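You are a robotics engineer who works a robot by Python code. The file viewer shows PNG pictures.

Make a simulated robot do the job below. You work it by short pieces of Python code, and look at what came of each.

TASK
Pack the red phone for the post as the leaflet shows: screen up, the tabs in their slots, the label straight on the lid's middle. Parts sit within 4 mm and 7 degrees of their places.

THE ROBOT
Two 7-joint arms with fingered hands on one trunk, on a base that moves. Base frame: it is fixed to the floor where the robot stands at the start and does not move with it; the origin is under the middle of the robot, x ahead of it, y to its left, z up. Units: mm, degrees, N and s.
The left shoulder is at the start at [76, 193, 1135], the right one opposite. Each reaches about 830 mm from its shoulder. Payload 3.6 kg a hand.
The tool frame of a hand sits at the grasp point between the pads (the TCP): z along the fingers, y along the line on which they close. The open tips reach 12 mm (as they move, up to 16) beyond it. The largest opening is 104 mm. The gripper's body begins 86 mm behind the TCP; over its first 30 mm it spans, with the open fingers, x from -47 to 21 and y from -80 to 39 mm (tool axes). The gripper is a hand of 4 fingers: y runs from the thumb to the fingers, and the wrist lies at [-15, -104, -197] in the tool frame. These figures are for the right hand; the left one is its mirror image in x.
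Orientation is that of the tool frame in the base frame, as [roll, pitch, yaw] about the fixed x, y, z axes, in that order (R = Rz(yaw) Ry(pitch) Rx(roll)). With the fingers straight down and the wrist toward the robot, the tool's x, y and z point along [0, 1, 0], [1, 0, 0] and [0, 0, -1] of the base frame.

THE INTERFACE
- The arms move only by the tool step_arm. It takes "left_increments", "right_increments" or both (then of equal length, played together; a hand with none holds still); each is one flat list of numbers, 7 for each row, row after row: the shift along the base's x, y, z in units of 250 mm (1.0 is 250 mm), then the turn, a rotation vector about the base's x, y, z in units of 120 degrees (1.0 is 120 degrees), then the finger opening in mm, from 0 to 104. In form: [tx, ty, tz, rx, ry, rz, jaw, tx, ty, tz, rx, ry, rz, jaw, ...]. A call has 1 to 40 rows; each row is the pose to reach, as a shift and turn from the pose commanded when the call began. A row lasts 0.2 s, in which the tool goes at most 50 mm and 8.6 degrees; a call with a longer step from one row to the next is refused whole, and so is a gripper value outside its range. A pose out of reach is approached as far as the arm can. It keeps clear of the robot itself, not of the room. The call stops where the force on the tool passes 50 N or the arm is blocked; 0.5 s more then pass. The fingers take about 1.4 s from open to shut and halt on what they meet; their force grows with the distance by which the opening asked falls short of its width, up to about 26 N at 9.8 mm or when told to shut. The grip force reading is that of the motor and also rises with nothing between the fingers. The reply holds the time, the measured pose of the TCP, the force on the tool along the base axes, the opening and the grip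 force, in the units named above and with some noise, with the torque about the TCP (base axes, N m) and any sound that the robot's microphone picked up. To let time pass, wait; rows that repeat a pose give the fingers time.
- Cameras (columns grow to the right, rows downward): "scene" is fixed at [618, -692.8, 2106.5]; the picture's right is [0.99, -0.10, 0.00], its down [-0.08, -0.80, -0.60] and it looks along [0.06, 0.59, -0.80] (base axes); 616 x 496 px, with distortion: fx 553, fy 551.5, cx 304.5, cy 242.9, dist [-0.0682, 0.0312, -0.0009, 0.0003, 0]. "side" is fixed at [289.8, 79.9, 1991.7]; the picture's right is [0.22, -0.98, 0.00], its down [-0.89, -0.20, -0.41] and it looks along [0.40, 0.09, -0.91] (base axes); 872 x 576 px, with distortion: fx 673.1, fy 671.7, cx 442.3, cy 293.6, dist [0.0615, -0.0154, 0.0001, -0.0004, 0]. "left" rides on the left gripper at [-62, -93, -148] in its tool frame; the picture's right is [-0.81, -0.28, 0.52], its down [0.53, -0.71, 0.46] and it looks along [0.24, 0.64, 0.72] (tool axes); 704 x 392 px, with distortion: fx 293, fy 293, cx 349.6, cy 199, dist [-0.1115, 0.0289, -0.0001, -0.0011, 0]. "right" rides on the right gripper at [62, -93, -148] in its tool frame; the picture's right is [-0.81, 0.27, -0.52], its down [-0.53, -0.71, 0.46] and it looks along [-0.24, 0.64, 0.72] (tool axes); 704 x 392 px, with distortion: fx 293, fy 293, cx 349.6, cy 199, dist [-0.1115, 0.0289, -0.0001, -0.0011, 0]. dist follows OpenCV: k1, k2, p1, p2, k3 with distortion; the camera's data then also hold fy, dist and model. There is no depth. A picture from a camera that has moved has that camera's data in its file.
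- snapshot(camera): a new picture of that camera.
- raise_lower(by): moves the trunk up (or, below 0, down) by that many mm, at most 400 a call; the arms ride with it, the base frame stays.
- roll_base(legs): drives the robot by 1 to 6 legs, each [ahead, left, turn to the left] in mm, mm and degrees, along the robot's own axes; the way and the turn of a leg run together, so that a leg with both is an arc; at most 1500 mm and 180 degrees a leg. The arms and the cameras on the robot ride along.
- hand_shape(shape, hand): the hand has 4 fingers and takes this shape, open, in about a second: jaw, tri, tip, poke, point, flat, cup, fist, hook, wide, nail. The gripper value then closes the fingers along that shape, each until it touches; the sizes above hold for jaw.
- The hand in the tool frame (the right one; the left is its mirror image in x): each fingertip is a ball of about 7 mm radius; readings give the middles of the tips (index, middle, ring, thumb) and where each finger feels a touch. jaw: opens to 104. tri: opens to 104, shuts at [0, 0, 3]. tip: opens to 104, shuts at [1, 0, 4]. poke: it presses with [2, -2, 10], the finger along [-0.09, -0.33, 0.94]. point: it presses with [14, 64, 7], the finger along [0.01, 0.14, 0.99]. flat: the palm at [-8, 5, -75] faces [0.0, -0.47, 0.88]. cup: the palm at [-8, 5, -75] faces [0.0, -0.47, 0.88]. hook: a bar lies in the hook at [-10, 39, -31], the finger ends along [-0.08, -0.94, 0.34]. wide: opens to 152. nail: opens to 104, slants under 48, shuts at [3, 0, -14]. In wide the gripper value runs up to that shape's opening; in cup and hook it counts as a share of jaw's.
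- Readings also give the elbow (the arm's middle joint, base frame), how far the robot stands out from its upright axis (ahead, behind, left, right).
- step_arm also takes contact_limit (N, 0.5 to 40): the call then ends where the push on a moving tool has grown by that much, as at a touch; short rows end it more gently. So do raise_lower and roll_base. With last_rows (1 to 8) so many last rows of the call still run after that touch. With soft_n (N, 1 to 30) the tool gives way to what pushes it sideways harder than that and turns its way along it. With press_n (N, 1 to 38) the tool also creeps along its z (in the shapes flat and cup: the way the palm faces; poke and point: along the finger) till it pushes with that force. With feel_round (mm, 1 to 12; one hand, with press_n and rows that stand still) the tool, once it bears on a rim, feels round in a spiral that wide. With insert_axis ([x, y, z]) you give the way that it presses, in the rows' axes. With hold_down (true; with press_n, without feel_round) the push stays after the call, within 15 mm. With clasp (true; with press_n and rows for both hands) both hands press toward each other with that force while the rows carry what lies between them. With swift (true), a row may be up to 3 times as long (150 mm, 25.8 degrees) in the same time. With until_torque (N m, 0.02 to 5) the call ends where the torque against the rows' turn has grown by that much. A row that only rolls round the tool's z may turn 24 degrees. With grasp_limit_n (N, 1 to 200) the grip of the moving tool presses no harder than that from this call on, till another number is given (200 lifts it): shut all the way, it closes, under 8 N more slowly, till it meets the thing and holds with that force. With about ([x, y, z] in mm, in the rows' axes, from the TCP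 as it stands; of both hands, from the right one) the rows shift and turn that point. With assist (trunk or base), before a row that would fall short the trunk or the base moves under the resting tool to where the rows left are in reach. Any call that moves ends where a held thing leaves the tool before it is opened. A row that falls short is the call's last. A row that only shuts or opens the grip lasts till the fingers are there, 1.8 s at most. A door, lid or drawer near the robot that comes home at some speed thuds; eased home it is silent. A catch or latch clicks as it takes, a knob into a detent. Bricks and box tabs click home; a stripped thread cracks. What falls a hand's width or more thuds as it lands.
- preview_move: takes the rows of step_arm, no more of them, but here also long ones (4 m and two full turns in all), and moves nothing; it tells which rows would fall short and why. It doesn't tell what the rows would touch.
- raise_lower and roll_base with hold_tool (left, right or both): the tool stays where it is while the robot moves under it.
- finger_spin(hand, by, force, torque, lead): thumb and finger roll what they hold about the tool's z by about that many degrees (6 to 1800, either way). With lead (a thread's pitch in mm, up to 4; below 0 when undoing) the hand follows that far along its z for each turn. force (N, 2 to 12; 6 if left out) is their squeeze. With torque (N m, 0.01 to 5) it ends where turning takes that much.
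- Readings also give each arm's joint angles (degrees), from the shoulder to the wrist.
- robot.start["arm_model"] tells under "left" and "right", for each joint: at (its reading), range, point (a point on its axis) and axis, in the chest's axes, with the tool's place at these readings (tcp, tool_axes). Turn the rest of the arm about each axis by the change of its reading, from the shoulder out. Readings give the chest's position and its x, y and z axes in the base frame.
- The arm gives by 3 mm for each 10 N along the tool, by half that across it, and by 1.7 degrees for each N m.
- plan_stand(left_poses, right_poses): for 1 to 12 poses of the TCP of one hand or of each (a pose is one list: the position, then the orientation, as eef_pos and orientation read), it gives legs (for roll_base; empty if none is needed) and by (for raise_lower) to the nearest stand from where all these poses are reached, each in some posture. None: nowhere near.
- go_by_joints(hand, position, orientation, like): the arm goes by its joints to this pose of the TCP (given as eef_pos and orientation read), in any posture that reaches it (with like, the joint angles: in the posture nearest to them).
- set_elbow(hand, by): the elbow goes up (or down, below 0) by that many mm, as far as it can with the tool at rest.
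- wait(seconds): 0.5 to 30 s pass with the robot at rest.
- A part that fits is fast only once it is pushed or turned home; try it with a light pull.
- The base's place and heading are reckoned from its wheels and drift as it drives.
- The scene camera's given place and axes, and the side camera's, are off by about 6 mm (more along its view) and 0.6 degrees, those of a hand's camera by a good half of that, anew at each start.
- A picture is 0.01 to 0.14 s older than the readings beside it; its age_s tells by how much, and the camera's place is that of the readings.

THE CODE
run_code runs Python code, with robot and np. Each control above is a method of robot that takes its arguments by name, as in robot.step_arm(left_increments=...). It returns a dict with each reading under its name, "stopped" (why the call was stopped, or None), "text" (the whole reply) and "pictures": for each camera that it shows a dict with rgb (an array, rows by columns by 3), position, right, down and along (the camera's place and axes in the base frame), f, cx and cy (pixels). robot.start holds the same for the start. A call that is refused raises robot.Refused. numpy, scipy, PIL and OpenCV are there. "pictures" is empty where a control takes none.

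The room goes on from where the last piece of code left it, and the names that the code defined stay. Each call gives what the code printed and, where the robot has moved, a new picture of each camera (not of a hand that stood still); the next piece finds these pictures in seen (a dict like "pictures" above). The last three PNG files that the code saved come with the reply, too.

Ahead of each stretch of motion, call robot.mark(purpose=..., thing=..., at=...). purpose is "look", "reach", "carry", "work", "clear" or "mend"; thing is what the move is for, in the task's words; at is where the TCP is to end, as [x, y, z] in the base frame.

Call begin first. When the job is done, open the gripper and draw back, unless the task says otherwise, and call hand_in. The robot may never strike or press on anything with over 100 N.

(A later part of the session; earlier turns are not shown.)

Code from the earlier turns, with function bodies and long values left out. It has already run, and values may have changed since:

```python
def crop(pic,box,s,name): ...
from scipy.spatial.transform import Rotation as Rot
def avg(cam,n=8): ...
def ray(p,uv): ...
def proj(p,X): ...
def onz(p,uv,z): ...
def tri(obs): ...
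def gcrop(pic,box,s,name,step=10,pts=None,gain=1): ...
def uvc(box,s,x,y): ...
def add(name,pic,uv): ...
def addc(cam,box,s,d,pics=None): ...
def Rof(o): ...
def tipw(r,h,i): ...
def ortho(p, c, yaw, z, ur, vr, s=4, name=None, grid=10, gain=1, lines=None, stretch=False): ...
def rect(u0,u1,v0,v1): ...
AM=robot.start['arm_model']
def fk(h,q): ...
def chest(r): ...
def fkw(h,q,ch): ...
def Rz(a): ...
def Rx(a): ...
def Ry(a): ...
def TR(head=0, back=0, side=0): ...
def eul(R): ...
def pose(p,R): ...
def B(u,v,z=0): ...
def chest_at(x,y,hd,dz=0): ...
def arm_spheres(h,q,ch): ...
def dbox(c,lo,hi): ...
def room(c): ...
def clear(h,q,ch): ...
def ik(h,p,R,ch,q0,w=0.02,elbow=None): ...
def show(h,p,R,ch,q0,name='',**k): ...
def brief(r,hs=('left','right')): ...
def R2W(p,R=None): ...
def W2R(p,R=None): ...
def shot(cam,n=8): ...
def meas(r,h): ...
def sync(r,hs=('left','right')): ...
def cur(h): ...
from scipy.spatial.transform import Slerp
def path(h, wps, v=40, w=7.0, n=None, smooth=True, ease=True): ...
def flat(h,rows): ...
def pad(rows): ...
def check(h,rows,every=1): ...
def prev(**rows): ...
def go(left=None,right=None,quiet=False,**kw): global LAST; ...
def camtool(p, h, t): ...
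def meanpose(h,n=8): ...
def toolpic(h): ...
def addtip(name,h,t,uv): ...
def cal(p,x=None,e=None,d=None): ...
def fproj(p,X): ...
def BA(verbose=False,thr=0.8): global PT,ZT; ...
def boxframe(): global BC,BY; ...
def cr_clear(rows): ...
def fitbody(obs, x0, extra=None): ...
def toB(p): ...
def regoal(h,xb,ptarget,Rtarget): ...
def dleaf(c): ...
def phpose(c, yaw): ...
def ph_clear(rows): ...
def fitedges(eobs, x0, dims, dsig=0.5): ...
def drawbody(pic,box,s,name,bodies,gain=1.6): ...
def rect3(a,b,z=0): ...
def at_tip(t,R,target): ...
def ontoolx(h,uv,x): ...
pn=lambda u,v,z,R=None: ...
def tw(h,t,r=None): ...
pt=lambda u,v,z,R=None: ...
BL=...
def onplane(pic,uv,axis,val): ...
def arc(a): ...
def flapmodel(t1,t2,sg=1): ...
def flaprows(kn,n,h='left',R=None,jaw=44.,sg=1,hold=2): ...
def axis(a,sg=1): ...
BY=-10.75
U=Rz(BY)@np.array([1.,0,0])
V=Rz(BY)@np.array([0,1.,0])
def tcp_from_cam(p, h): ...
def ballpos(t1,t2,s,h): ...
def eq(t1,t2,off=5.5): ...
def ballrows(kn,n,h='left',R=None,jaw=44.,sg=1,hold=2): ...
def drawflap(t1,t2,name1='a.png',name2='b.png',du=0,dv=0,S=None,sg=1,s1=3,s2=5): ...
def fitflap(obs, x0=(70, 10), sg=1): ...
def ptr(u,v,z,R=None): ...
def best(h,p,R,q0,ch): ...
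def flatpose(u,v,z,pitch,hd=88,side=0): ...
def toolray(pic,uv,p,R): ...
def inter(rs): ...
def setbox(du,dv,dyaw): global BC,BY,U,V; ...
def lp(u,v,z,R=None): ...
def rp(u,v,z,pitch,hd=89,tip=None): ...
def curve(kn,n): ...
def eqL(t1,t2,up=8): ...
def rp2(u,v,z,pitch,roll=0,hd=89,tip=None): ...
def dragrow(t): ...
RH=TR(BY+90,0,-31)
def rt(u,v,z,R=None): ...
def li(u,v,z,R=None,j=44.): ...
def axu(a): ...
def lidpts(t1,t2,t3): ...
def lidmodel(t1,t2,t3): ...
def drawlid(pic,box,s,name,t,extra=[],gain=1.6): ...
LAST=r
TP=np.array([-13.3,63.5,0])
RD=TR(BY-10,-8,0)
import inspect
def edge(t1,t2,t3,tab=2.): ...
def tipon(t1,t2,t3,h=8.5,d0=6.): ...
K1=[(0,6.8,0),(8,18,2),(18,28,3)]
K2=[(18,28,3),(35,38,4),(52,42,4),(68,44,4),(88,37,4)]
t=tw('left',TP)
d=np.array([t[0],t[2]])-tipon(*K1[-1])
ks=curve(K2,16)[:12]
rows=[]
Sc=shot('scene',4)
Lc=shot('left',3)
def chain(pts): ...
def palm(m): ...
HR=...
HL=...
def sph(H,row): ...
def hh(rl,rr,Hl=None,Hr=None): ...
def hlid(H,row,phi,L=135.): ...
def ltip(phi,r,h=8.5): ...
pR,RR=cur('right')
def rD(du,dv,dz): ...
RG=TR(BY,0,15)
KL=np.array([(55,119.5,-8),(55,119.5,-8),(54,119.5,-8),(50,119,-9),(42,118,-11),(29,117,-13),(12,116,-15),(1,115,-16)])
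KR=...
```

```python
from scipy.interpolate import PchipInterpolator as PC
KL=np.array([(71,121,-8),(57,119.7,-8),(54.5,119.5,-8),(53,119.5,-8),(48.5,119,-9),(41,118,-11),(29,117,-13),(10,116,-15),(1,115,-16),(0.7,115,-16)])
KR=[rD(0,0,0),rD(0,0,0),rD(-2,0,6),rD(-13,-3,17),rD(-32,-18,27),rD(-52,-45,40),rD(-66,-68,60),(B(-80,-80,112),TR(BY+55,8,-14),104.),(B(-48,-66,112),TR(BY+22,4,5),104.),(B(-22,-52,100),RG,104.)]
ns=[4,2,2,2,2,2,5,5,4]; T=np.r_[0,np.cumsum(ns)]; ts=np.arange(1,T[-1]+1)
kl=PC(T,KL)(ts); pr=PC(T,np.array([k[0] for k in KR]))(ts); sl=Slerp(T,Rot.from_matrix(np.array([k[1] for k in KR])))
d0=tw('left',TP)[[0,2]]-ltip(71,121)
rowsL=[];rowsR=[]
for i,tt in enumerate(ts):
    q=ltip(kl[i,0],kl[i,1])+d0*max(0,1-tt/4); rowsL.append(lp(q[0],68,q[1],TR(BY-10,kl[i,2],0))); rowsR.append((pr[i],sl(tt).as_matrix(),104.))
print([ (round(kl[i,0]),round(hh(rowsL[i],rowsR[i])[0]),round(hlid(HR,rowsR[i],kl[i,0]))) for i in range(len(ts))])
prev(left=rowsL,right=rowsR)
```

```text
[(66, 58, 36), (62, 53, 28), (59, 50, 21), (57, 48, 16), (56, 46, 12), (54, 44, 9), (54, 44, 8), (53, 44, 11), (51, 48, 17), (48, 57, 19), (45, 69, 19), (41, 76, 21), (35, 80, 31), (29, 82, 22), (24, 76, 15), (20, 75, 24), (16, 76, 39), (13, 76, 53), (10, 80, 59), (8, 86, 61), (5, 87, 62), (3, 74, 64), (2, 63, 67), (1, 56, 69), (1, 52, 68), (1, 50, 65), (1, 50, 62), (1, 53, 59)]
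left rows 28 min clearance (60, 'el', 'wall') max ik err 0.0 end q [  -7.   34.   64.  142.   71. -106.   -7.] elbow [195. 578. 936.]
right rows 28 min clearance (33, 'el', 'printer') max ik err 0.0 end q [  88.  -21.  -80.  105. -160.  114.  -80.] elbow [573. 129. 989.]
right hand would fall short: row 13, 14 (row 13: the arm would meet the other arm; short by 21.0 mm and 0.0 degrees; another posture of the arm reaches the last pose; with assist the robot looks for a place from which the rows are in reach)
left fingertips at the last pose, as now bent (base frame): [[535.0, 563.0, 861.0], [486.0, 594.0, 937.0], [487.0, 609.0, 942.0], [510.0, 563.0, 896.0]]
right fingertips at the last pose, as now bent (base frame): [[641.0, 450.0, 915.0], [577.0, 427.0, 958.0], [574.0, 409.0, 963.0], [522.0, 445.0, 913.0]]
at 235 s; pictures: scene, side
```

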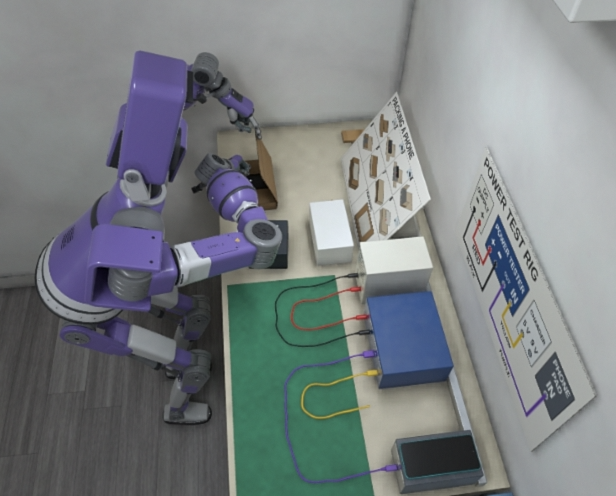

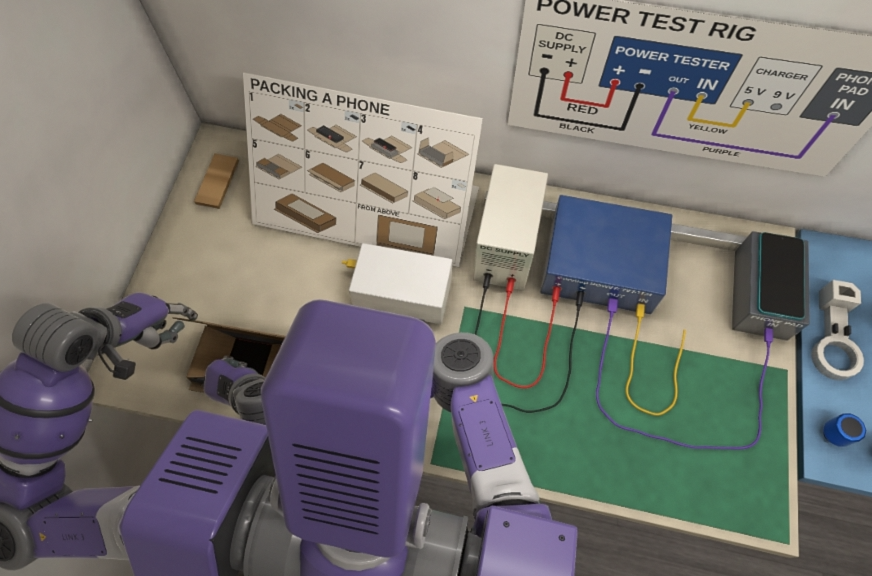

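```python
def rD(du,dv,dz,R=None): return (pR+U*du+V*dv+np.array([0,0,dz]),RH if R is None else R,104.)
def build(KL,KR,ns):
    T=np.r_[0,np.cumsum(ns)]; ts=np.arange(1,T[-1]+1)
    kl=PC(T,KL)(ts); pr=PC(T,np.array([k[0] for k in KR]))(ts); sl=Slerp(T,Rot.from_matrix(np.array([k[1] for k in KR])))
    rowsL=[];rowsR=[]
    for i,tt in enumerate(ts):
        q=ltip(kl[i,0],kl[i,1])+d0*max(0,1-tt/4); rowsL.append(lp(q[0],68,q[1],TR(BY-10,kl[i,2],0))); rowsR.append((pr[i],sl(tt).as_matrix(),104.))
    sh=np.array([331,378,1134.])
    print([(round(kl[i,0]),round(hh(rowsL[i],rowsR[i])[0]),round(hlid(HR,rowsR[i],kl[i,0])),round(np.linalg.norm(rowsR[i][0]+rowsR[i][1]@[-15,-104,-197]-sh)),round(np.linalg.norm(rowsR[i][0]+rowsR[i][1]@[62,-93,-148]-sh))) for i in range(len(ts))])
    return rowsL,rowsR
build(KL,KR,ns)
KR=[rD(0,0,0),rD(0,0,0),rD(-2,0,6),rD(-13,-3,17),rD(-33,-18,26,TR(BY+90,1,-29)),rD(-54,-42,35,TR(BY+87,4,-21)),rD(-72,-66,54,TR(BY+80,7,-12)),(B(-82,-80,112),TR(BY+55,10,-4),104.),(B(-48,-66,112),TR(BY+22,5,8),104.),(B(-22,-52,100),RG,104.)]
rowsL,rowsR=build(KL,KR,ns)
prev(left=rowsL,right=rowsR)
```

```text
[(66, 58, 36, 186, 217), (62, 53, 28, 186, 217), (59, 50, 21, 186, 217), (57, 48, 16, 186, 217), (56, 46, 12, 184, 215), (54, 44, 9, 181, 211), (54, 44, 8, 175, 204), (53, 44, 11, 166, 195), (51, 48, 17, 157, 187), (48, 57, 19, 147, 178), (45, 69, 19, 138, 169), (41, 76, 21, 131, 162), (35, 80, 31, 126, 154), (29, 82, 22, 124, 148), (24, 76, 15, 120, 135), (20, 75, 24, 116, 123), (16, 76, 39, 115, 114), (13, 76, 53, 114, 106), (10, 80, 59, 114, 102), (8, 86, 61, 115, 101), (5, 87, 62, 117, 104), (3, 74, 64, 121, 111), (2, 63, 67, 126, 122), (1, 56, 69, 132, 135), (1, 52, 68, 136, 146), (1, 50, 65, 140, 159), (1, 50, 62, 145, 172), (1, 53, 59, 150, 186)]
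[(66, 58, 36, 186, 217), (62, 53, 28, 186, 217), (59, 50, 21, 186, 217), (57, 48, 16, 186, 217), (56, 46, 12, 184, 215), (54, 44, 9, 181, 211), (54, 44, 8, 175, 204), (53, 44, 11, 166, 195), (51, 49, 16, 159, 187), (48, 58, 18, 152, 178), (45, 69, 16, 153, 168), (41, 72, 13, 156, 160), (35, 75, 19, 157, 148), (29, 78, 20, 161, 138), (24, 76, 15, 156, 128), (20, 77, 25, 152, 119), (16, 80, 41, 149, 112), (13, 81, 55, 146, 106), (10, 85, 58, 144, 104), (8, 91, 60, 141, 102), (5, 97, 62, 138, 104), (3, 87, 64, 136, 110), (2, 74, 66, 135, 120), (1, 64, 68, 136, 132), (1, 58, 67, 138, 144), (1, 54, 65, 141, 157), (1, 52, 62, 145, 171), (1, 53, 59, 150, 186)]
left rows 28 min clearance (60, 'el', 'wall') max ik err 0.0 end q [  -7.   34.   64.  142.   71. -106.   -7.] elbow [195. 578. 936.]
right rows 28 min clearance (25, 'el', 'printer') max ik err 0.0 end q [  88.  -21.  -80.  105. -160.  114.  -80.] elbow [573. 129. 989.]
right hand would fall short: row 16 (row 16: the arm would meet the other arm; short by 5.0 mm and 4.0 degrees; another posture of the arm reaches the last pose; with assist the robot looks for a place from which the rows are in reach)
left fingertips at the last pose, as now bent (base frame): [[533.0, 563.0, 863.0], [486.0, 594.0, 937.0], [487.0, 609.0, 942.0], [510.0, 563.0, 896.0]]
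right fingertips at the last pose, as now bent (base frame): [[641.0, 450.0, 914.0], [577.0, 427.0, 958.0], [574.0, 409.0, 963.0], [522.0, 445.0, 913.0]]
at 237 s; pictures: scene, left, side
```

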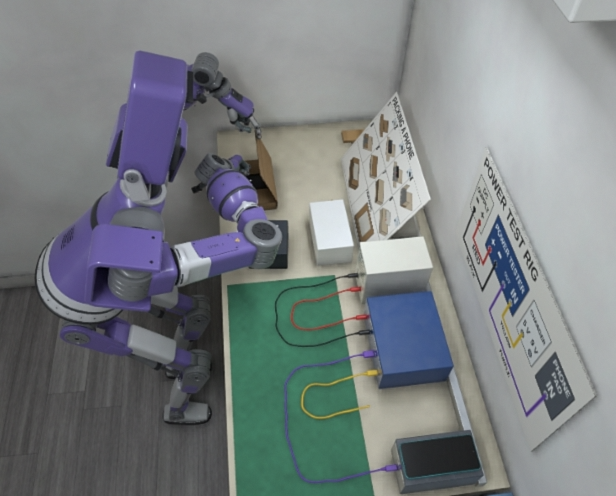

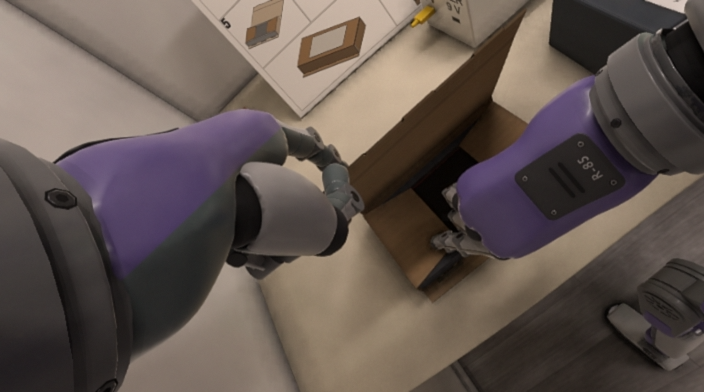

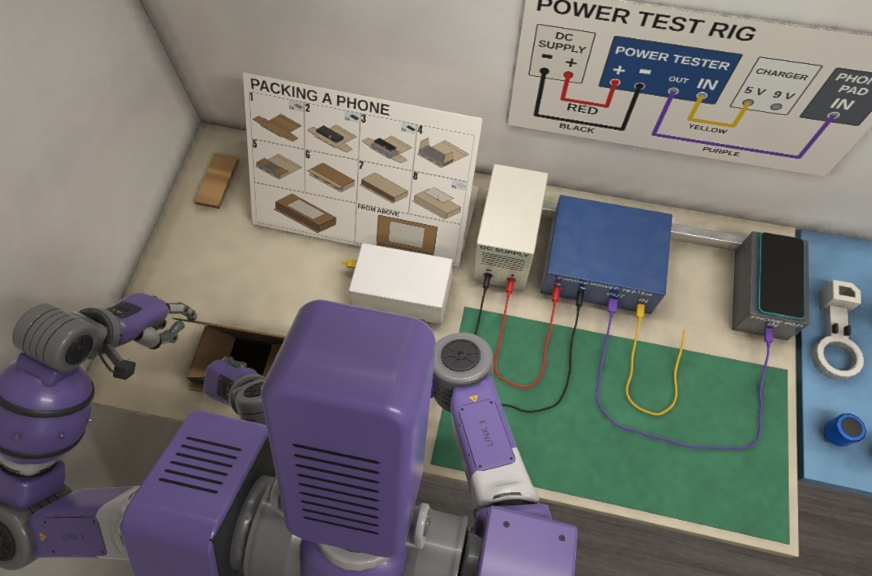

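```python
ch=chest(LAST); print(np.array(AM['right']['range']).tolist())
q0=np.array([88,-21,-80,105,-160,114,-80.])
for v in (-30,-45,-60):
  for side in (5,15,25):
    for back in (-10,0,10):
        R=TR(BY,back,side); p=B(-3,v,20)
        q,e=ik('right',p,R,ch,q0); q2,e2=ik('right',p,R,ch,q0,w=0.001,elbow=np.array([560,100,1100.]))
        print(v,side,back,q.round(0),round(e,1),clear('right',q,ch)[:2],fkw('right',q,ch)[2][3].round(0),'| up',q2.round(0),round(e2,1),clear('right',q2,ch)[0])
```

```text
[[-66.0, 170.0], [-23.0, 147.0], [-147.0, 147.0], [2.0, 144.0], [-164.0, 164.0], [-115.0, 115.0], [-172.0, 172.0]]
-30 5 -10 [  97.  -22.  -90.   86. -140.   97.  -78.] 8.1 [(59, 'h3', 'table'), (65, 'el', 'printer')] [ 588.  136. 1026.] | up [  98.  -22.  -90.   86. -139.   96.  -78.] 8.1 (59, 'h3', 'table')
-30 5 0 [  89.  -22.  -90.   91. -158.  103.  -80.] 12.3 [(32, 'el', 'printer'), (45, 'fa', 'printer')] [569. 136. 990.] | up [  90.  -22.  -90.   91. -157.  103.  -79.] 12.3 (33, 'el', 'printer')
-30 5 10 [  91.  -22.  -97.   94. -163.  104.  -74.] 18.3 [(38, 'el', 'printer'), (41, 'ball', 'printer')] [573. 136. 997.] | up [  91.  -22.  -97.   94. -163.  104.  -74.] 18.3 (38, 'el', 'printer')
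-30 15 -10 [  82.  -19.  -81.   92. -157.   98.  -85.] 0.0 [(16, 'el', 'printer'), (26, 'fa', 'printer')] [559. 119. 961.] | up [ 113.  -19. -102.   92. -128.   79.  -60.] 0.0 (56, 'h3', 'table')
-30 15 0 [  85.  -19.  -89.   95. -163.  100.  -77.] 0.0 [(22, 'el', 'printer'), (29, 'fa', 'printer')] [565. 123. 972.] | up [ 111.  -22. -104.   95. -139.   87.  -54.] 0.0 (56, 'h3', 'table')
-30 15 10 [  94.  -22. -100.   95. -163.  102.  -63.] 0.5 [(40, 'ball', 'printer'), (46, 'el', 'printer')] [ 578.  136. 1005.] | up [  94.  -22. -100.   95. -163.  102.  -63.] 0.5 (40, 'ball', 'printer')
-30 25 -10 [  79.  -12.  -81.   99. -160.   90.  -82.] 0.0 [(6, 'fa', 'printer'), (23, 'ball', 'printer')] [558.  87. 941.] | up [ 115.  -14. -106.   99. -135.   69.  -49.] 0.0 (49, 'h3', 'table')
-30 25 0 [  88.  -13.  -93.  101. -163.   91.  -66.] 0.0 [(28, 'ball', 'printer'), (28, 'fa', 'printer')] [582.  93. 976.] | up [ 114.  -18. -109.  101. -144.   79.  -41.] 0.0 (49, 'h3', 'table')
-30 25 10 [  99.  -18. -105.  101. -163.   95.  -49.] 0.0 [(35, 'ball', 'printer'), (47, 'h3', 'table')] [ 595.  118. 1021.] | up [ 110.  -22. -111.  101. -153.   90.  -38.] 0.0 (47, 'h3', 'table')
-45 5 -10 [  88.  -22.  -84.   87. -150.  104.  -86.] 0.0 [(31, 'el', 'printer'), (49, 'fa', 'printer')] [568. 136. 989.] | up [ 107.  -22.  -97.   87. -129.   92.  -71.] 0.1 (60, 'h3', 'table')
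-45 5 0 [  89.  -22.  -90.   91. -157.  106.  -80.] 2.6 [(32, 'el', 'printer'), (45, 'fa', 'printer')] [569. 136. 990.] | up [  91.  -22.  -91.   91. -155.  105.  -78.] 2.7 (38, 'el', 'printer')
-45 5 10 [  91.  -22.  -97.   95. -163.  107.  -74.] 8.9 [(38, 'el', 'printer'), (42, 'ball', 'printer')] [573. 136. 997.] | up [  91.  -22.  -97.   95. -163.  107.  -74.] 8.9 (38, 'el', 'printer')
-45 15 -10 [  82.  -16.  -81.   96. -157.   99.  -85.] 0.0 [(23, 'el', 'printer'), (23, 'fa', 'printer')] [563. 106. 957.] | up [ 114.  -17. -103.   96. -129.   79.  -59.] 0.0 (56, 'h3', 'table')
-45 15 0 [  85.  -17.  -89.   98. -163.  101.  -76.] 0.0 [(27, 'fa', 'printer'), (28, 'el', 'printer')] [569. 110. 968.] | up [ 113.  -20. -106.   98. -138.   86.  -51.] 0.0 (56, 'h3', 'table')
-45 15 10 [  94.  -20. -100.   99. -163.  103.  -63.] 0.0 [(39, 'ball', 'printer'), (46, 'fa', 'printer')] [ 584.  124. 1004.] | up [ 105.  -22. -106.   99. -152.   98.  -52.] 0.1 (54, 'ball', 'printer')
-45 25 -10 [  79.  -10.  -80.  103. -160.   91.  -82.] 0.0 [(5, 'fa', 'printer'), (22, 'ball', 'printer')] [560.  73. 937.] | up [ 116.  -12. -107.  103. -135.   69.  -48.] 0.0 (49, 'h3', 'table')
-45 25 0 [  89.  -11.  -93.  105. -163.   92.  -65.] 0.0 [(27, 'ball', 'printer'), (27, 'fa', 'printer')] [586.  79. 974.] | up [ 115.  -16. -110.  105. -144.   79.  -40.] 0.0 (49, 'h3', 'table')
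-45 25 10 [  99.  -16. -105.  104. -163.   96.  -48.] 0.0 [(35, 'ball', 'printer'), (47, 'h3', 'table')] [ 601.  106. 1022.] | up [ 114.  -21. -113.  104. -151.   90.  -34.] 0.0 (47, 'h3', 'table')
-60 5 -10 [  85.  -20.  -81.   91. -154.  107.  -88.] 0.0 [(22, 'el', 'printer'), (37, 'fa', 'printer')] [564. 125. 972.] | up [ 113.  -20. -100.   91. -124.   88.  -67.] 0.0 (60, 'h3', 'table')
-60 5 0 [  86.  -20.  -88.   94. -161.  109.  -83.] 0.0 [(22, 'el', 'printer'), (34, 'fa', 'printer')] [565. 127. 975.] | up [ 109.  -22. -102.   94. -136.   96.  -62.] 0.0 (60, 'h3', 'table')
-60 5 10 [  92.  -22.  -98.   96. -163.  110.  -73.] 0.0 [(38, 'el', 'printer'), (43, 'ball', 'printer')] [573. 135. 996.] | up [  93.  -22.  -98.   96. -161.  109.  -71.] 0.3 (45, 'ball', 'printer')
-60 15 -10 [  82.  -13.  -80.   99. -156.  100.  -85.] 0.0 [(20, 'fa', 'printer'), (31, 'el', 'printer')] [566.  92. 953.] | up [ 115.  -14. -103.   99. -129.   79.  -58.] 0.0 (56, 'h3', 'table')
-60 15 0 [  85.  -14.  -89.  102. -163.  102.  -76.] 0.0 [(24, 'fa', 'printer'), (34, 'ball', 'printer')] [573.  96. 965.] | up [ 114.  -18. -106.  102. -138.   87.  -50.] 0.0 (56, 'h3', 'table')
-60 15 10 [  94.  -17. -100.  102. -163.  104.  -62.] 0.0 [(38, 'ball', 'printer'), (46, 'fa', 'printer')] [ 589.  112. 1003.] | up [ 113.  -22. -110.  102. -146.   95.  -44.] 0.0 (54, 'h3', 'table')
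-60 25 -10 [  79.   -7.  -80.  106. -159.   92.  -82.] 0.0 [(6, 'fa', 'printer'), (21, 'ball', 'printer')] [562.  59. 934.] | up [ 117.  -10. -108.  106. -136.   69.  -47.] 0.0 (42, 'h2', 'printer')
-60 25 0 [  89.   -8.  -93.  108. -163.   93.  -65.] 0.0 [(26, 'ball', 'printer'), (27, 'fa', 'printer')] [589.  65. 973.] | up [ 116.  -14. -111.  108. -145.   79.  -38.] 0.0 (41, 'h2', 'printer')
-60 25 10 [ 100.  -14. -106.  108. -163.   97.  -47.] 0.0 [(35, 'ball', 'printer'), (40, 'h2', 'printer')] [ 606.   94. 1024.] | up [ 115.  -19. -114.  108. -151.   90.  -33.] 0.0 (40, 'h2', 'printer')
at 237 s; pictures: none, as the robot has not moved
```

```python
RG=TR(BY,4,15)
KL=np.array([(71,121,-8),(57,119.7,-8),(54.5,119.5,-8),(53,119.5,-8),(48.5,119,-9),(41,118,-11),(27,117,-13),(10,116,-15),(1.5,115,-16),(0.7,115,-16),(0.7,115,-16)])
KR=[rD(0,0,0),rD(0,0,0),rD(-2,0,6),rD(-13,-3,17),rD(-33,-18,26,TR(BY+90,1,-29)),rD(-54,-42,34,TR(BY+87,4,-21)),rD(-68,-66,46,TR(BY+82,7,-10)),(B(-80,-90,84),TR(BY+68,12,3),104.),(B(-52,-82,85),TR(BY+42,10,10),104.),(B(-30,-66,85),TR(BY+16,6,14),104.),(B(-18,-52,82),RG,104.)]
ns=[4,2,2,2,2,2,3,4,4,3]
rowsL,rowsR=build(KL,KR,ns)
prev(left=rowsL,right=rowsR)
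```

```text
[(66, 58, 36, 186, 217), (62, 53, 28, 186, 217), (59, 50, 21, 186, 217), (57, 48, 16, 186, 217), (56, 46, 12, 184, 215), (54, 44, 9, 181, 211), (54, 44, 8, 175, 204), (53, 44, 11, 166, 195), (51, 49, 16, 159, 186), (48, 58, 18, 152, 178), (45, 69, 16, 152, 168), (41, 73, 13, 156, 161), (34, 74, 15, 164, 153), (27, 78, 16, 176, 150), (20, 81, 7, 187, 150), (14, 86, 23, 199, 153), (10, 88, 37, 211, 157), (7, 92, 45, 206, 151), (4, 97, 45, 200, 147), (2, 102, 43, 194, 144), (2, 109, 40, 188, 142), (1, 109, 38, 179, 143), (1, 95, 37, 171, 146), (1, 81, 37, 164, 152), (1, 68, 38, 157, 160), (1, 58, 38, 152, 169), (1, 49, 38, 149, 179), (1, 42, 37, 148, 190)]
left rows 28 min clearance (60, 'el', 'wall') max ik err 0.0 end q [  -7.   34.   64.  142.   71. -105.   -7.] elbow [195. 578. 936.]
right rows 28 min clearance (35, 'el', 'printer') max ik err 0.0 end q [  89.  -20.  -85.  105. -163.  112.  -76.] elbow [574. 125. 988.]
every row is in reach
left fingertips at the last pose, as now bent (base frame): [[534.0, 563.0, 862.0], [486.0, 594.0, 937.0], [487.0, 609.0, 942.0], [510.0, 563.0, 896.0]]
right fingertips at the last pose, as now bent (base frame): [[645.0, 449.0, 900.0], [578.0, 427.0, 940.0], [575.0, 409.0, 944.0], [526.0, 446.0, 891.0]]
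at 239 s; pictures: scene, left, side
```

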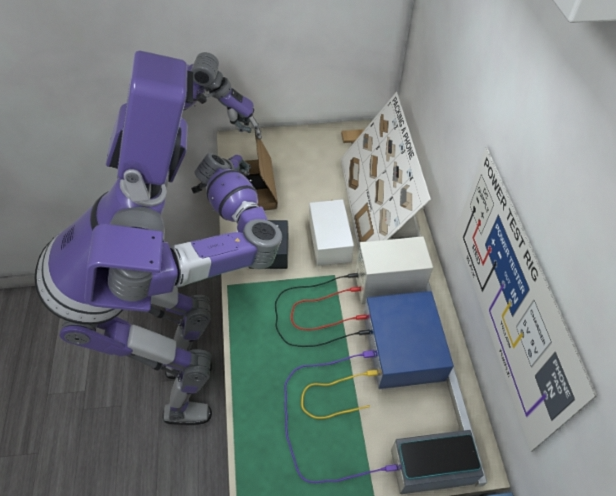

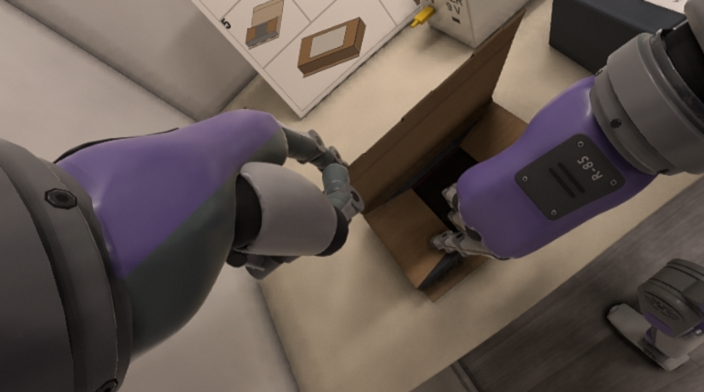

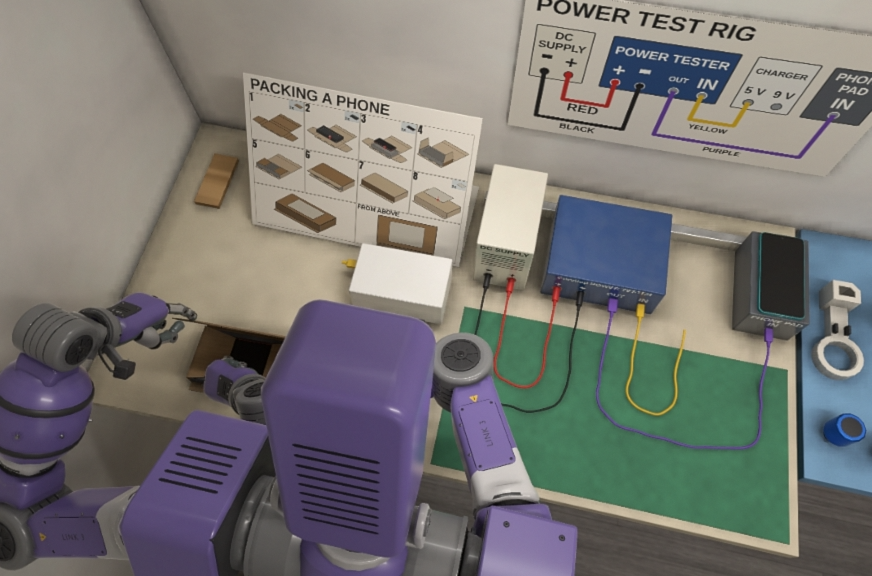

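```python
off=-U*3.5+np.array([0,0,4.])
rowsR2=[(p+off*np.clip((i-3)/2,0,1),R,j) for i,(p,R,j) in enumerate(rowsR)]
robot.mark(purpose='work',thing='lid',at=[float(x) for x in W2R(rowsL[-1][0],RD)[0]])
r=go(left=rowsL,right=rowsR2); sync(r,['right'])
print('ltip',tw('left',TP),'rtcp',tw('right',(0,0,0)))
```

```text
t 246.0 stopped: None
left [476.4, 586.0, 878.8] [-164.2, 0.1, 81.8] F [0.1, -0.9, 0.3] M [0.0, -0.01, 0.02] w 95.9 gf 0.0 point 
   tips [[-14.5, 61.7, 0.4], [10.0, -7.4, -57.2], [24.3, -9.6, -63.4], [-18.7, 30.5, -27.1]] q [-21.4, 39.2, 66.8, 141.8, 75.2, -92.9, -3.9] el [162.0, 599.1, 988.4]
right [578.0, 444.9, 901.6] [175.2, -15.1, 95.8] F [0.0, -0.4, 0.5] M [-0.02, 0.03, 0.0] w 91.8 gf 0.0 tip 
   tips [[-0.3, 57.9, 1.6], [-8.9, -3.7, -46.8], [-25.3, -7.2, -55.7], [-0.2, -59.1, 2.7]] q [102.7, -18.4, -92.6, 107.3, -149.7, 104.4, -64.4] el [603.5, 115.9, 1047.6]
  | left_touch: [[-10.9, 67.9, 5.1], -, -, -]
  | right hand out of reach, approached as far as the arm can: row 28 (row 28: the arm would meet the other arm; short by 5.0 mm and 4.0 degrees)
  | left joints allow a turn about the tool's z of: [210.0, 0.0]
  | right joints allow a turn about the tool's z of: [0.0, -140.0]
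  | robot x, y, heading: [254.7, 184.6, -0.2]
  | chest position: [312.9, 186.8, 1146.4]
  world left [477.14 584.44 878.8 ]
  world right [578.61 443.26 901.6 ]
ltip [-63.33  67.2   40.73] rtcp [-24.07 -53.28  80.8 ]
at 246 s; pictures: scene, right, left, side
```

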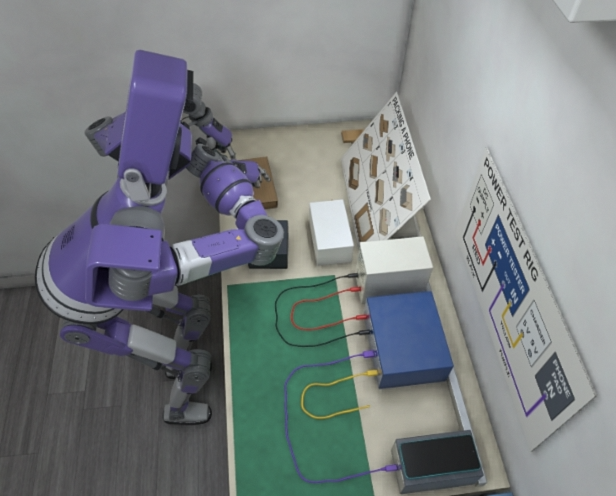

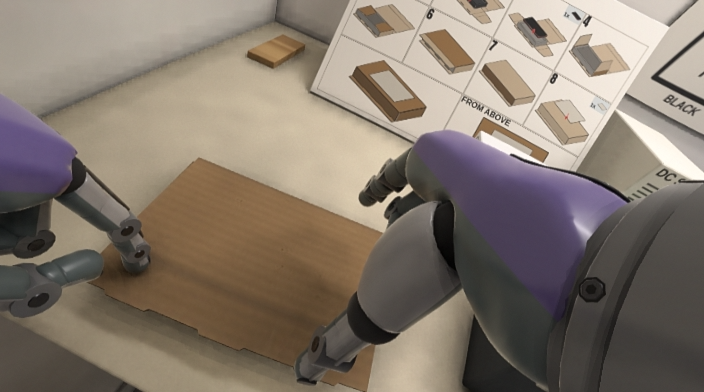

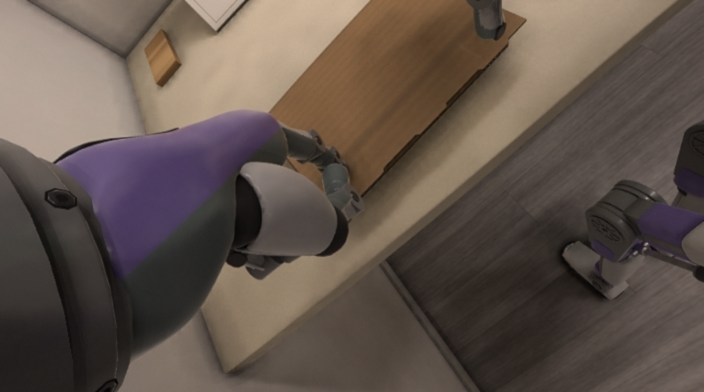

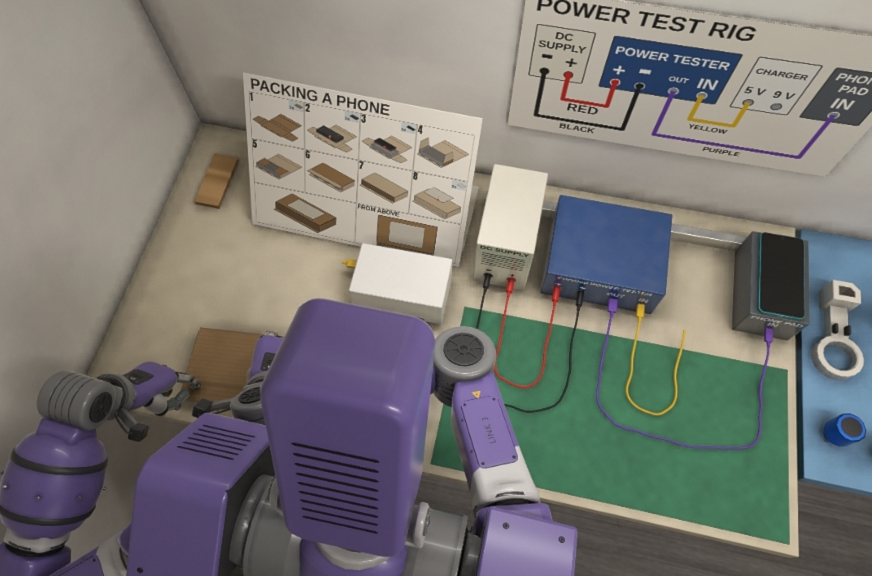

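```python
Rc=shot('right',8); Lc=shot('left',8); Sc=shot('scene',8); S=shot('side',8)
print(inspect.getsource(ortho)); print(BL)
drawlid(Rc,(60,130,420,392),4,'a.png',(89,90,3),gain=1.6)
drawlid(Lc,(250,0,550,220),4,'b.png',(89,90,3),gain=1.6)
drawlid(Sc,(215,130,305,220),9,'c.png',(89,90,3),gain=1.8)
```

```text
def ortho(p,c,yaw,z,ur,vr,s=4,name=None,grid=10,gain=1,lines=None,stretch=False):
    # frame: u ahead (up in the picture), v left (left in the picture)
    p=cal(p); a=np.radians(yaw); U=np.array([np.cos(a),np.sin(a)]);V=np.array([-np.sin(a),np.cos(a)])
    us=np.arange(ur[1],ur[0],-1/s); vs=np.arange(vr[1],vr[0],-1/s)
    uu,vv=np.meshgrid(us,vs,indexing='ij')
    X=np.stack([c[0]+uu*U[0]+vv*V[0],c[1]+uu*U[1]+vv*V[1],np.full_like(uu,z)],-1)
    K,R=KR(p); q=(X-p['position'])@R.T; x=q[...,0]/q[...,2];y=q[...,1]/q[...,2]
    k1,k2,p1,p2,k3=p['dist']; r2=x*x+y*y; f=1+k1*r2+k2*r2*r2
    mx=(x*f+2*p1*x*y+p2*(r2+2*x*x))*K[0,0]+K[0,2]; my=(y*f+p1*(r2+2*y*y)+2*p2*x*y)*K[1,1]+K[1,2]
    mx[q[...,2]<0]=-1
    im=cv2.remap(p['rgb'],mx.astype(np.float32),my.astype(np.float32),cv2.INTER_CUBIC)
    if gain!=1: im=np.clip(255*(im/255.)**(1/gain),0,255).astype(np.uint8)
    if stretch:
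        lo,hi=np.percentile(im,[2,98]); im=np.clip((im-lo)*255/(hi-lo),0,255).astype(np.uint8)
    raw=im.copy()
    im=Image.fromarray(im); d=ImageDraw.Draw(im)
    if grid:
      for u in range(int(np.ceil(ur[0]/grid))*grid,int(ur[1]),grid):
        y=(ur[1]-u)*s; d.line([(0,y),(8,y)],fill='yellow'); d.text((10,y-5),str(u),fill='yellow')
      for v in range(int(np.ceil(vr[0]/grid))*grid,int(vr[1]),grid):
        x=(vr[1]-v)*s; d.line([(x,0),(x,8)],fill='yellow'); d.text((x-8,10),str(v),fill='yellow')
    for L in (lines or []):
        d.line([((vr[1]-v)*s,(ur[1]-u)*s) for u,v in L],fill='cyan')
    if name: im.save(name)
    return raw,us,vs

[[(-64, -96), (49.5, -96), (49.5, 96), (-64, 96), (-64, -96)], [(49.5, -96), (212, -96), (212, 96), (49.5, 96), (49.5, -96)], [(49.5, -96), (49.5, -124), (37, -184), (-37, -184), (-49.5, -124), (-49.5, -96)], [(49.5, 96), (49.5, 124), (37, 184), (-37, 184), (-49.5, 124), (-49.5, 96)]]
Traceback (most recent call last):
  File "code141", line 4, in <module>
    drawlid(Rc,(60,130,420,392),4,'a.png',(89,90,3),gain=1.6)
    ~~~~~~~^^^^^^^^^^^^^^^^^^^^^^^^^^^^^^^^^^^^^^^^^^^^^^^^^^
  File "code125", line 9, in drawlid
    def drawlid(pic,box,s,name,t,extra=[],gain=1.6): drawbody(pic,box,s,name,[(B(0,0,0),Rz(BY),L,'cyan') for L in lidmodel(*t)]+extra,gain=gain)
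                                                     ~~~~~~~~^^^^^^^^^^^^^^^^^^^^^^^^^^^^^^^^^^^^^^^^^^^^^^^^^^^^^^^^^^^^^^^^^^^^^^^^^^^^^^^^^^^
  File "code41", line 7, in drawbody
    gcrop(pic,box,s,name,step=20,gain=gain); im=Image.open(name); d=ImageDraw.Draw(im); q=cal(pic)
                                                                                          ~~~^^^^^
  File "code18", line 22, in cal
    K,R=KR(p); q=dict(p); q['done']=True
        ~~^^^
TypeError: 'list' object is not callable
at 254 s; pictures: a.png
```

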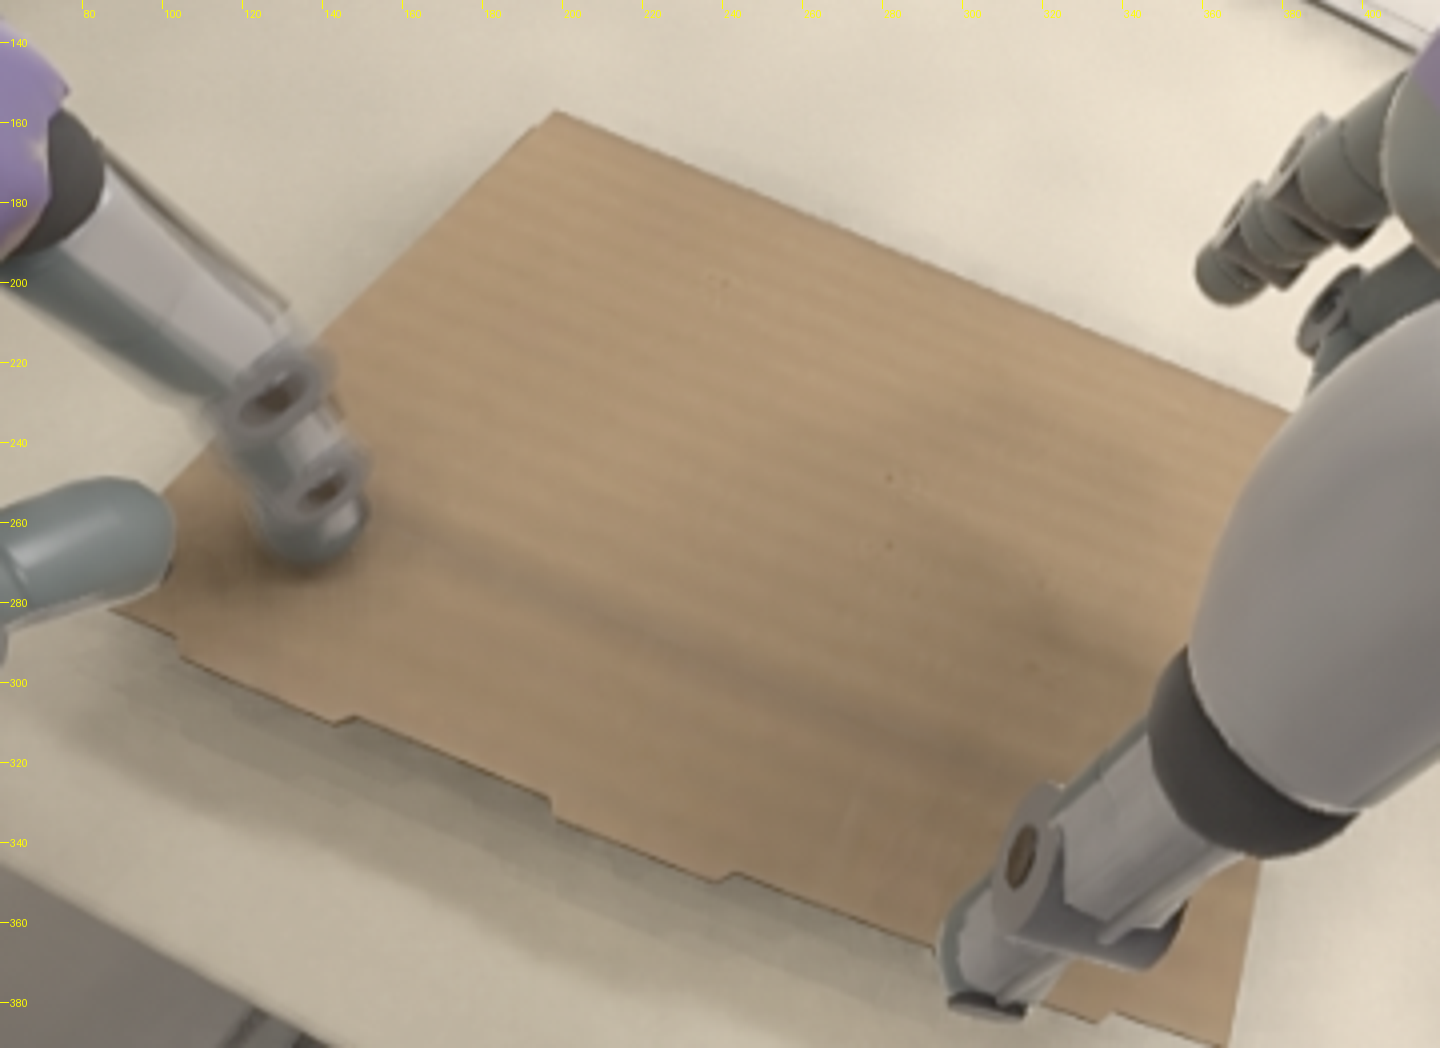

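```python
import linecache,re
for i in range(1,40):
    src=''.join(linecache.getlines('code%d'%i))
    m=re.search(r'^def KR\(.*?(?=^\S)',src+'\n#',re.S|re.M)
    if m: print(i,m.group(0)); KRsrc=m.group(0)
exec(KRsrc)
drawlid(Rc,(60,130,420,392),4,'a.png',(89,90,3),gain=1.6)
drawlid(Lc,(250,0,550,220),4,'b.png',(89,90,3),gain=1.6)
drawlid(Sc,(215,130,305,220),9,'c.png',(89,90,3),gain=1.8)
```

```text
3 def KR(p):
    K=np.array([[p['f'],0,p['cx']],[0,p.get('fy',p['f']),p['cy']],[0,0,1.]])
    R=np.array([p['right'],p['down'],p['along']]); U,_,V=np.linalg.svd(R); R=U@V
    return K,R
at 254 s; pictures: a.png, b.png, c.png
```

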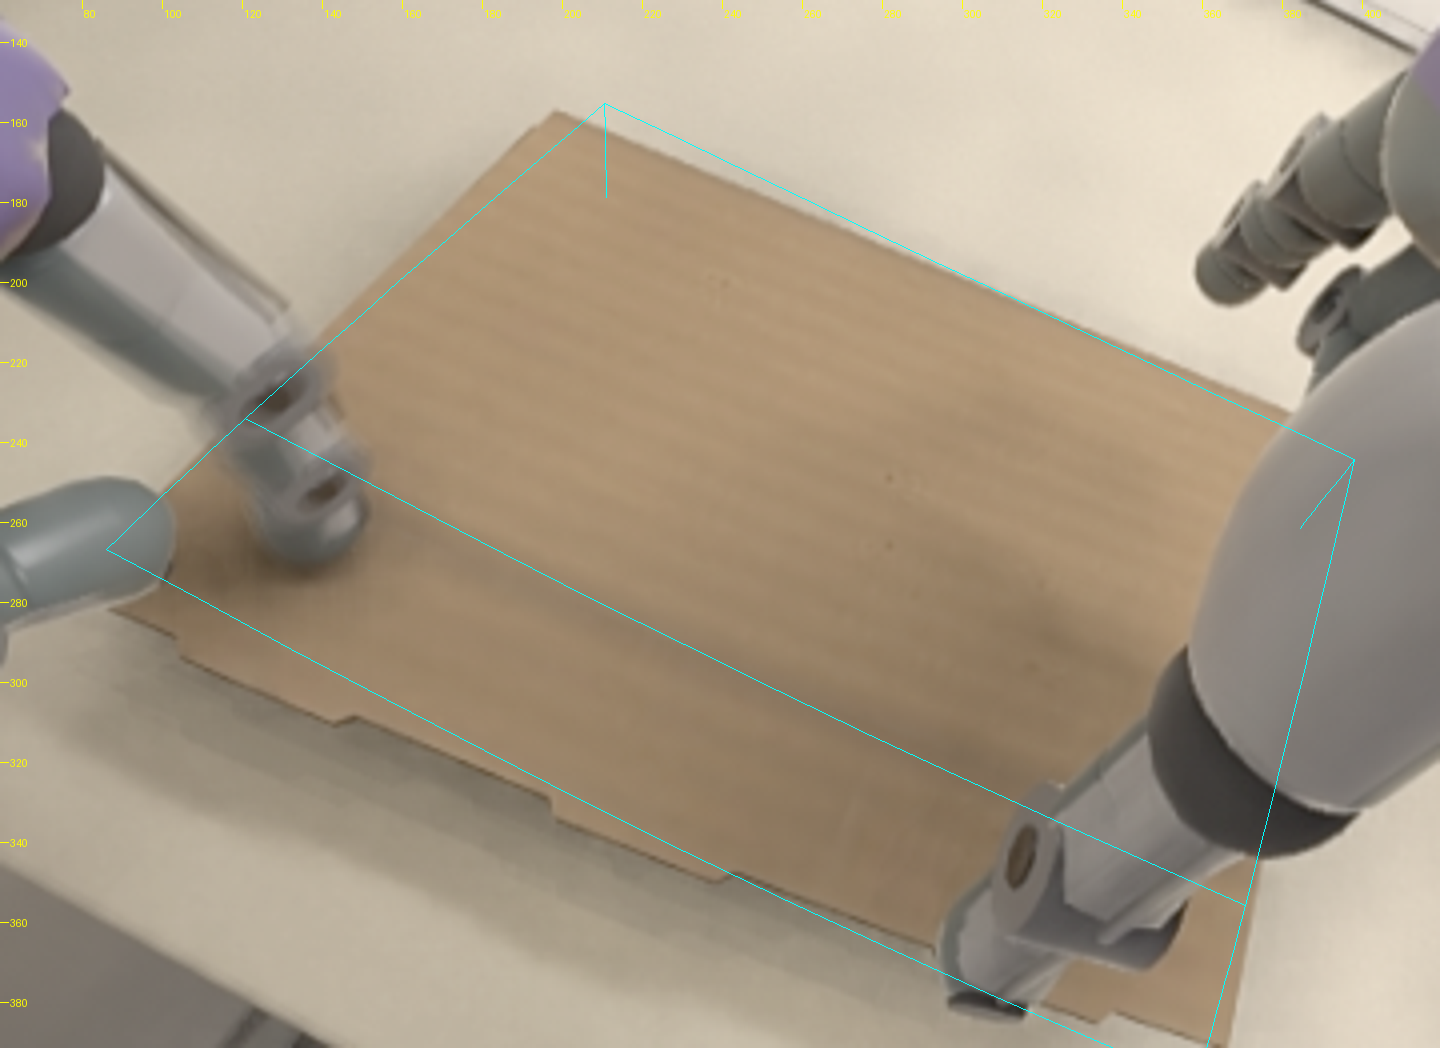

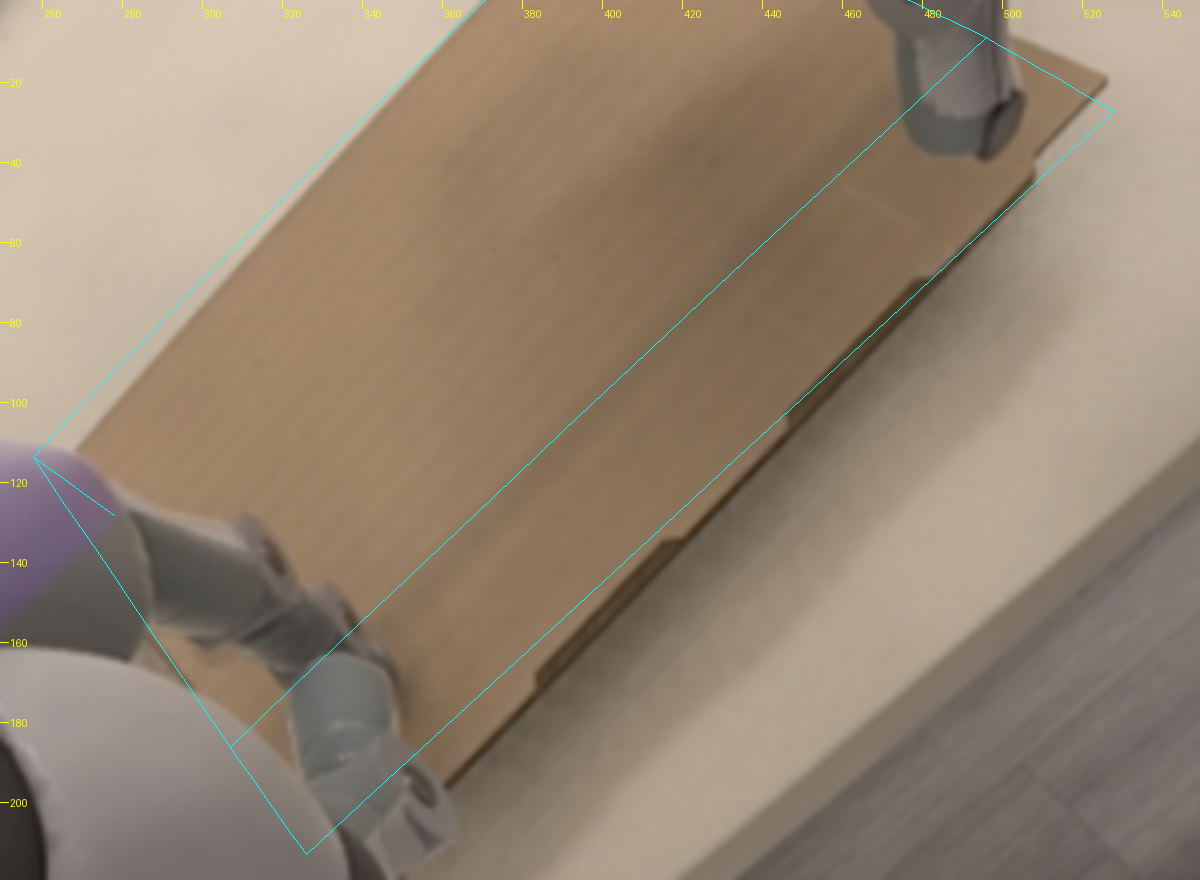

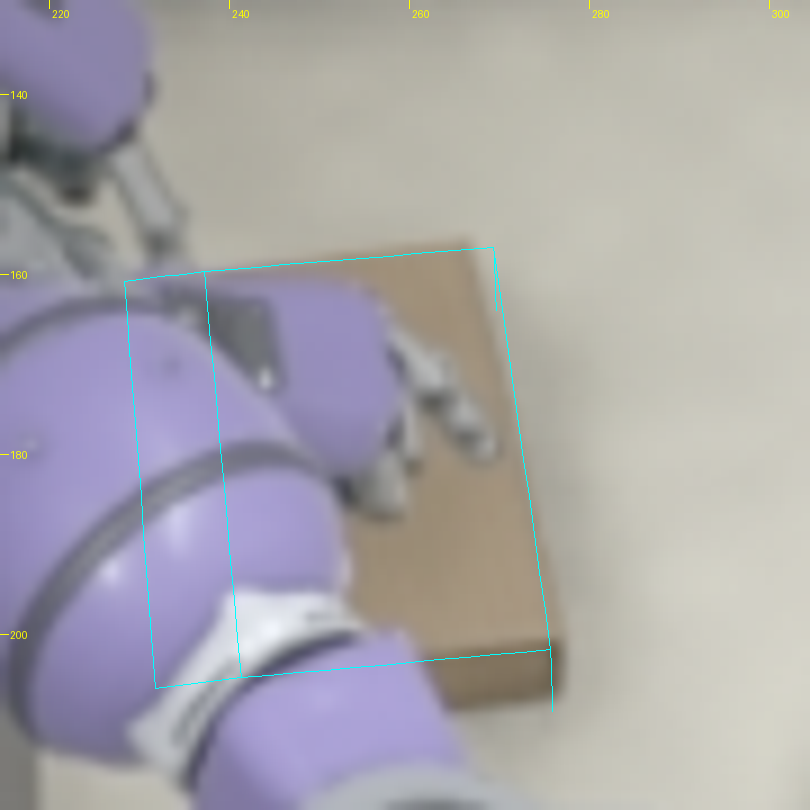

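```python
pr_=lambda x,y:(60+x/4-.5,130+y/4-.5); pl_=lambda x,y:(250+x/4-.5,y/4-.5)
pairs={'FR':((1226,1046),(1107,77)),'Rroot':((1114,1011),(1035,156)),'Rtip':((1100,1022),(1033,173)),'MrootR':((736,873),(786,412)),'MtipR':((718,882),(789,426)),'MtipL':((553,819),(682,537)),'MrootL':((549,797),(664,539)),'LrootR':((355,716),(535,675)),'LtipR':((337,725),(540,691))}
for k,(a,b) in pairs.items():
    X=tri([(Rc,pr_(*a)),(Lc,pl_(*b))]) if tri.__code__.co_argcount==1 else tri((Rc,pr_(*a)),(Lc,pl_(*b)))
    print(k,X, toB(X[0] if isinstance(X,tuple) else X))
```

```text
FR (array([515.7, 406.9, 881.2]), [array([-0.9, -3.1]), array([ 2.8, -0.2])]) [-88.07 -87.7   60.4 ]
Rroot (array([514. , 423. , 880.2]), [array([-0.8, -3.2]), array([ 2.9, -0. ])]) [-89.27 -71.55  59.4 ]
Rtip (array([512.6, 424.2, 878.5]), [array([-1. , -3.9]), array([ 3.5, -0. ])]) [-90.64 -70.31  57.7 ]
MrootR (array([509.4, 477.5, 877.8]), [array([-0.6, -4.4]), array([3.7, 0.4])]) [-92.21 -16.94  57.  ]
MtipR (array([507.3, 478.9, 877.7]), [array([-0.6, -4.2]), array([3.5, 0.4])]) [-94.26 -15.48  56.9 ]
MtipL (array([504.9, 502.5, 877.1]), [array([-0.5, -4.7]), array([3.9, 0.6])]) [-95.94   8.19  56.3 ]
MrootL (array([507. , 504.8, 876.7]), [array([-0.5, -4.5]), array([3.7, 0.6])]) [-93.77  10.42  55.9 ]
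LrootR (array([504.6, 534.3, 874.6]), [array([-0.4, -4.8]), array([3.9, 0.8])]) [-95.27  39.98  53.8 ]
LtipR (array([502.4, 535.6, 873.7]), [array([-0.3, -4.3]), array([3.5, 0.7])]) [-97.43  41.35  52.9 ]
at 254 s; pictures: none, as the robot has not moved
```

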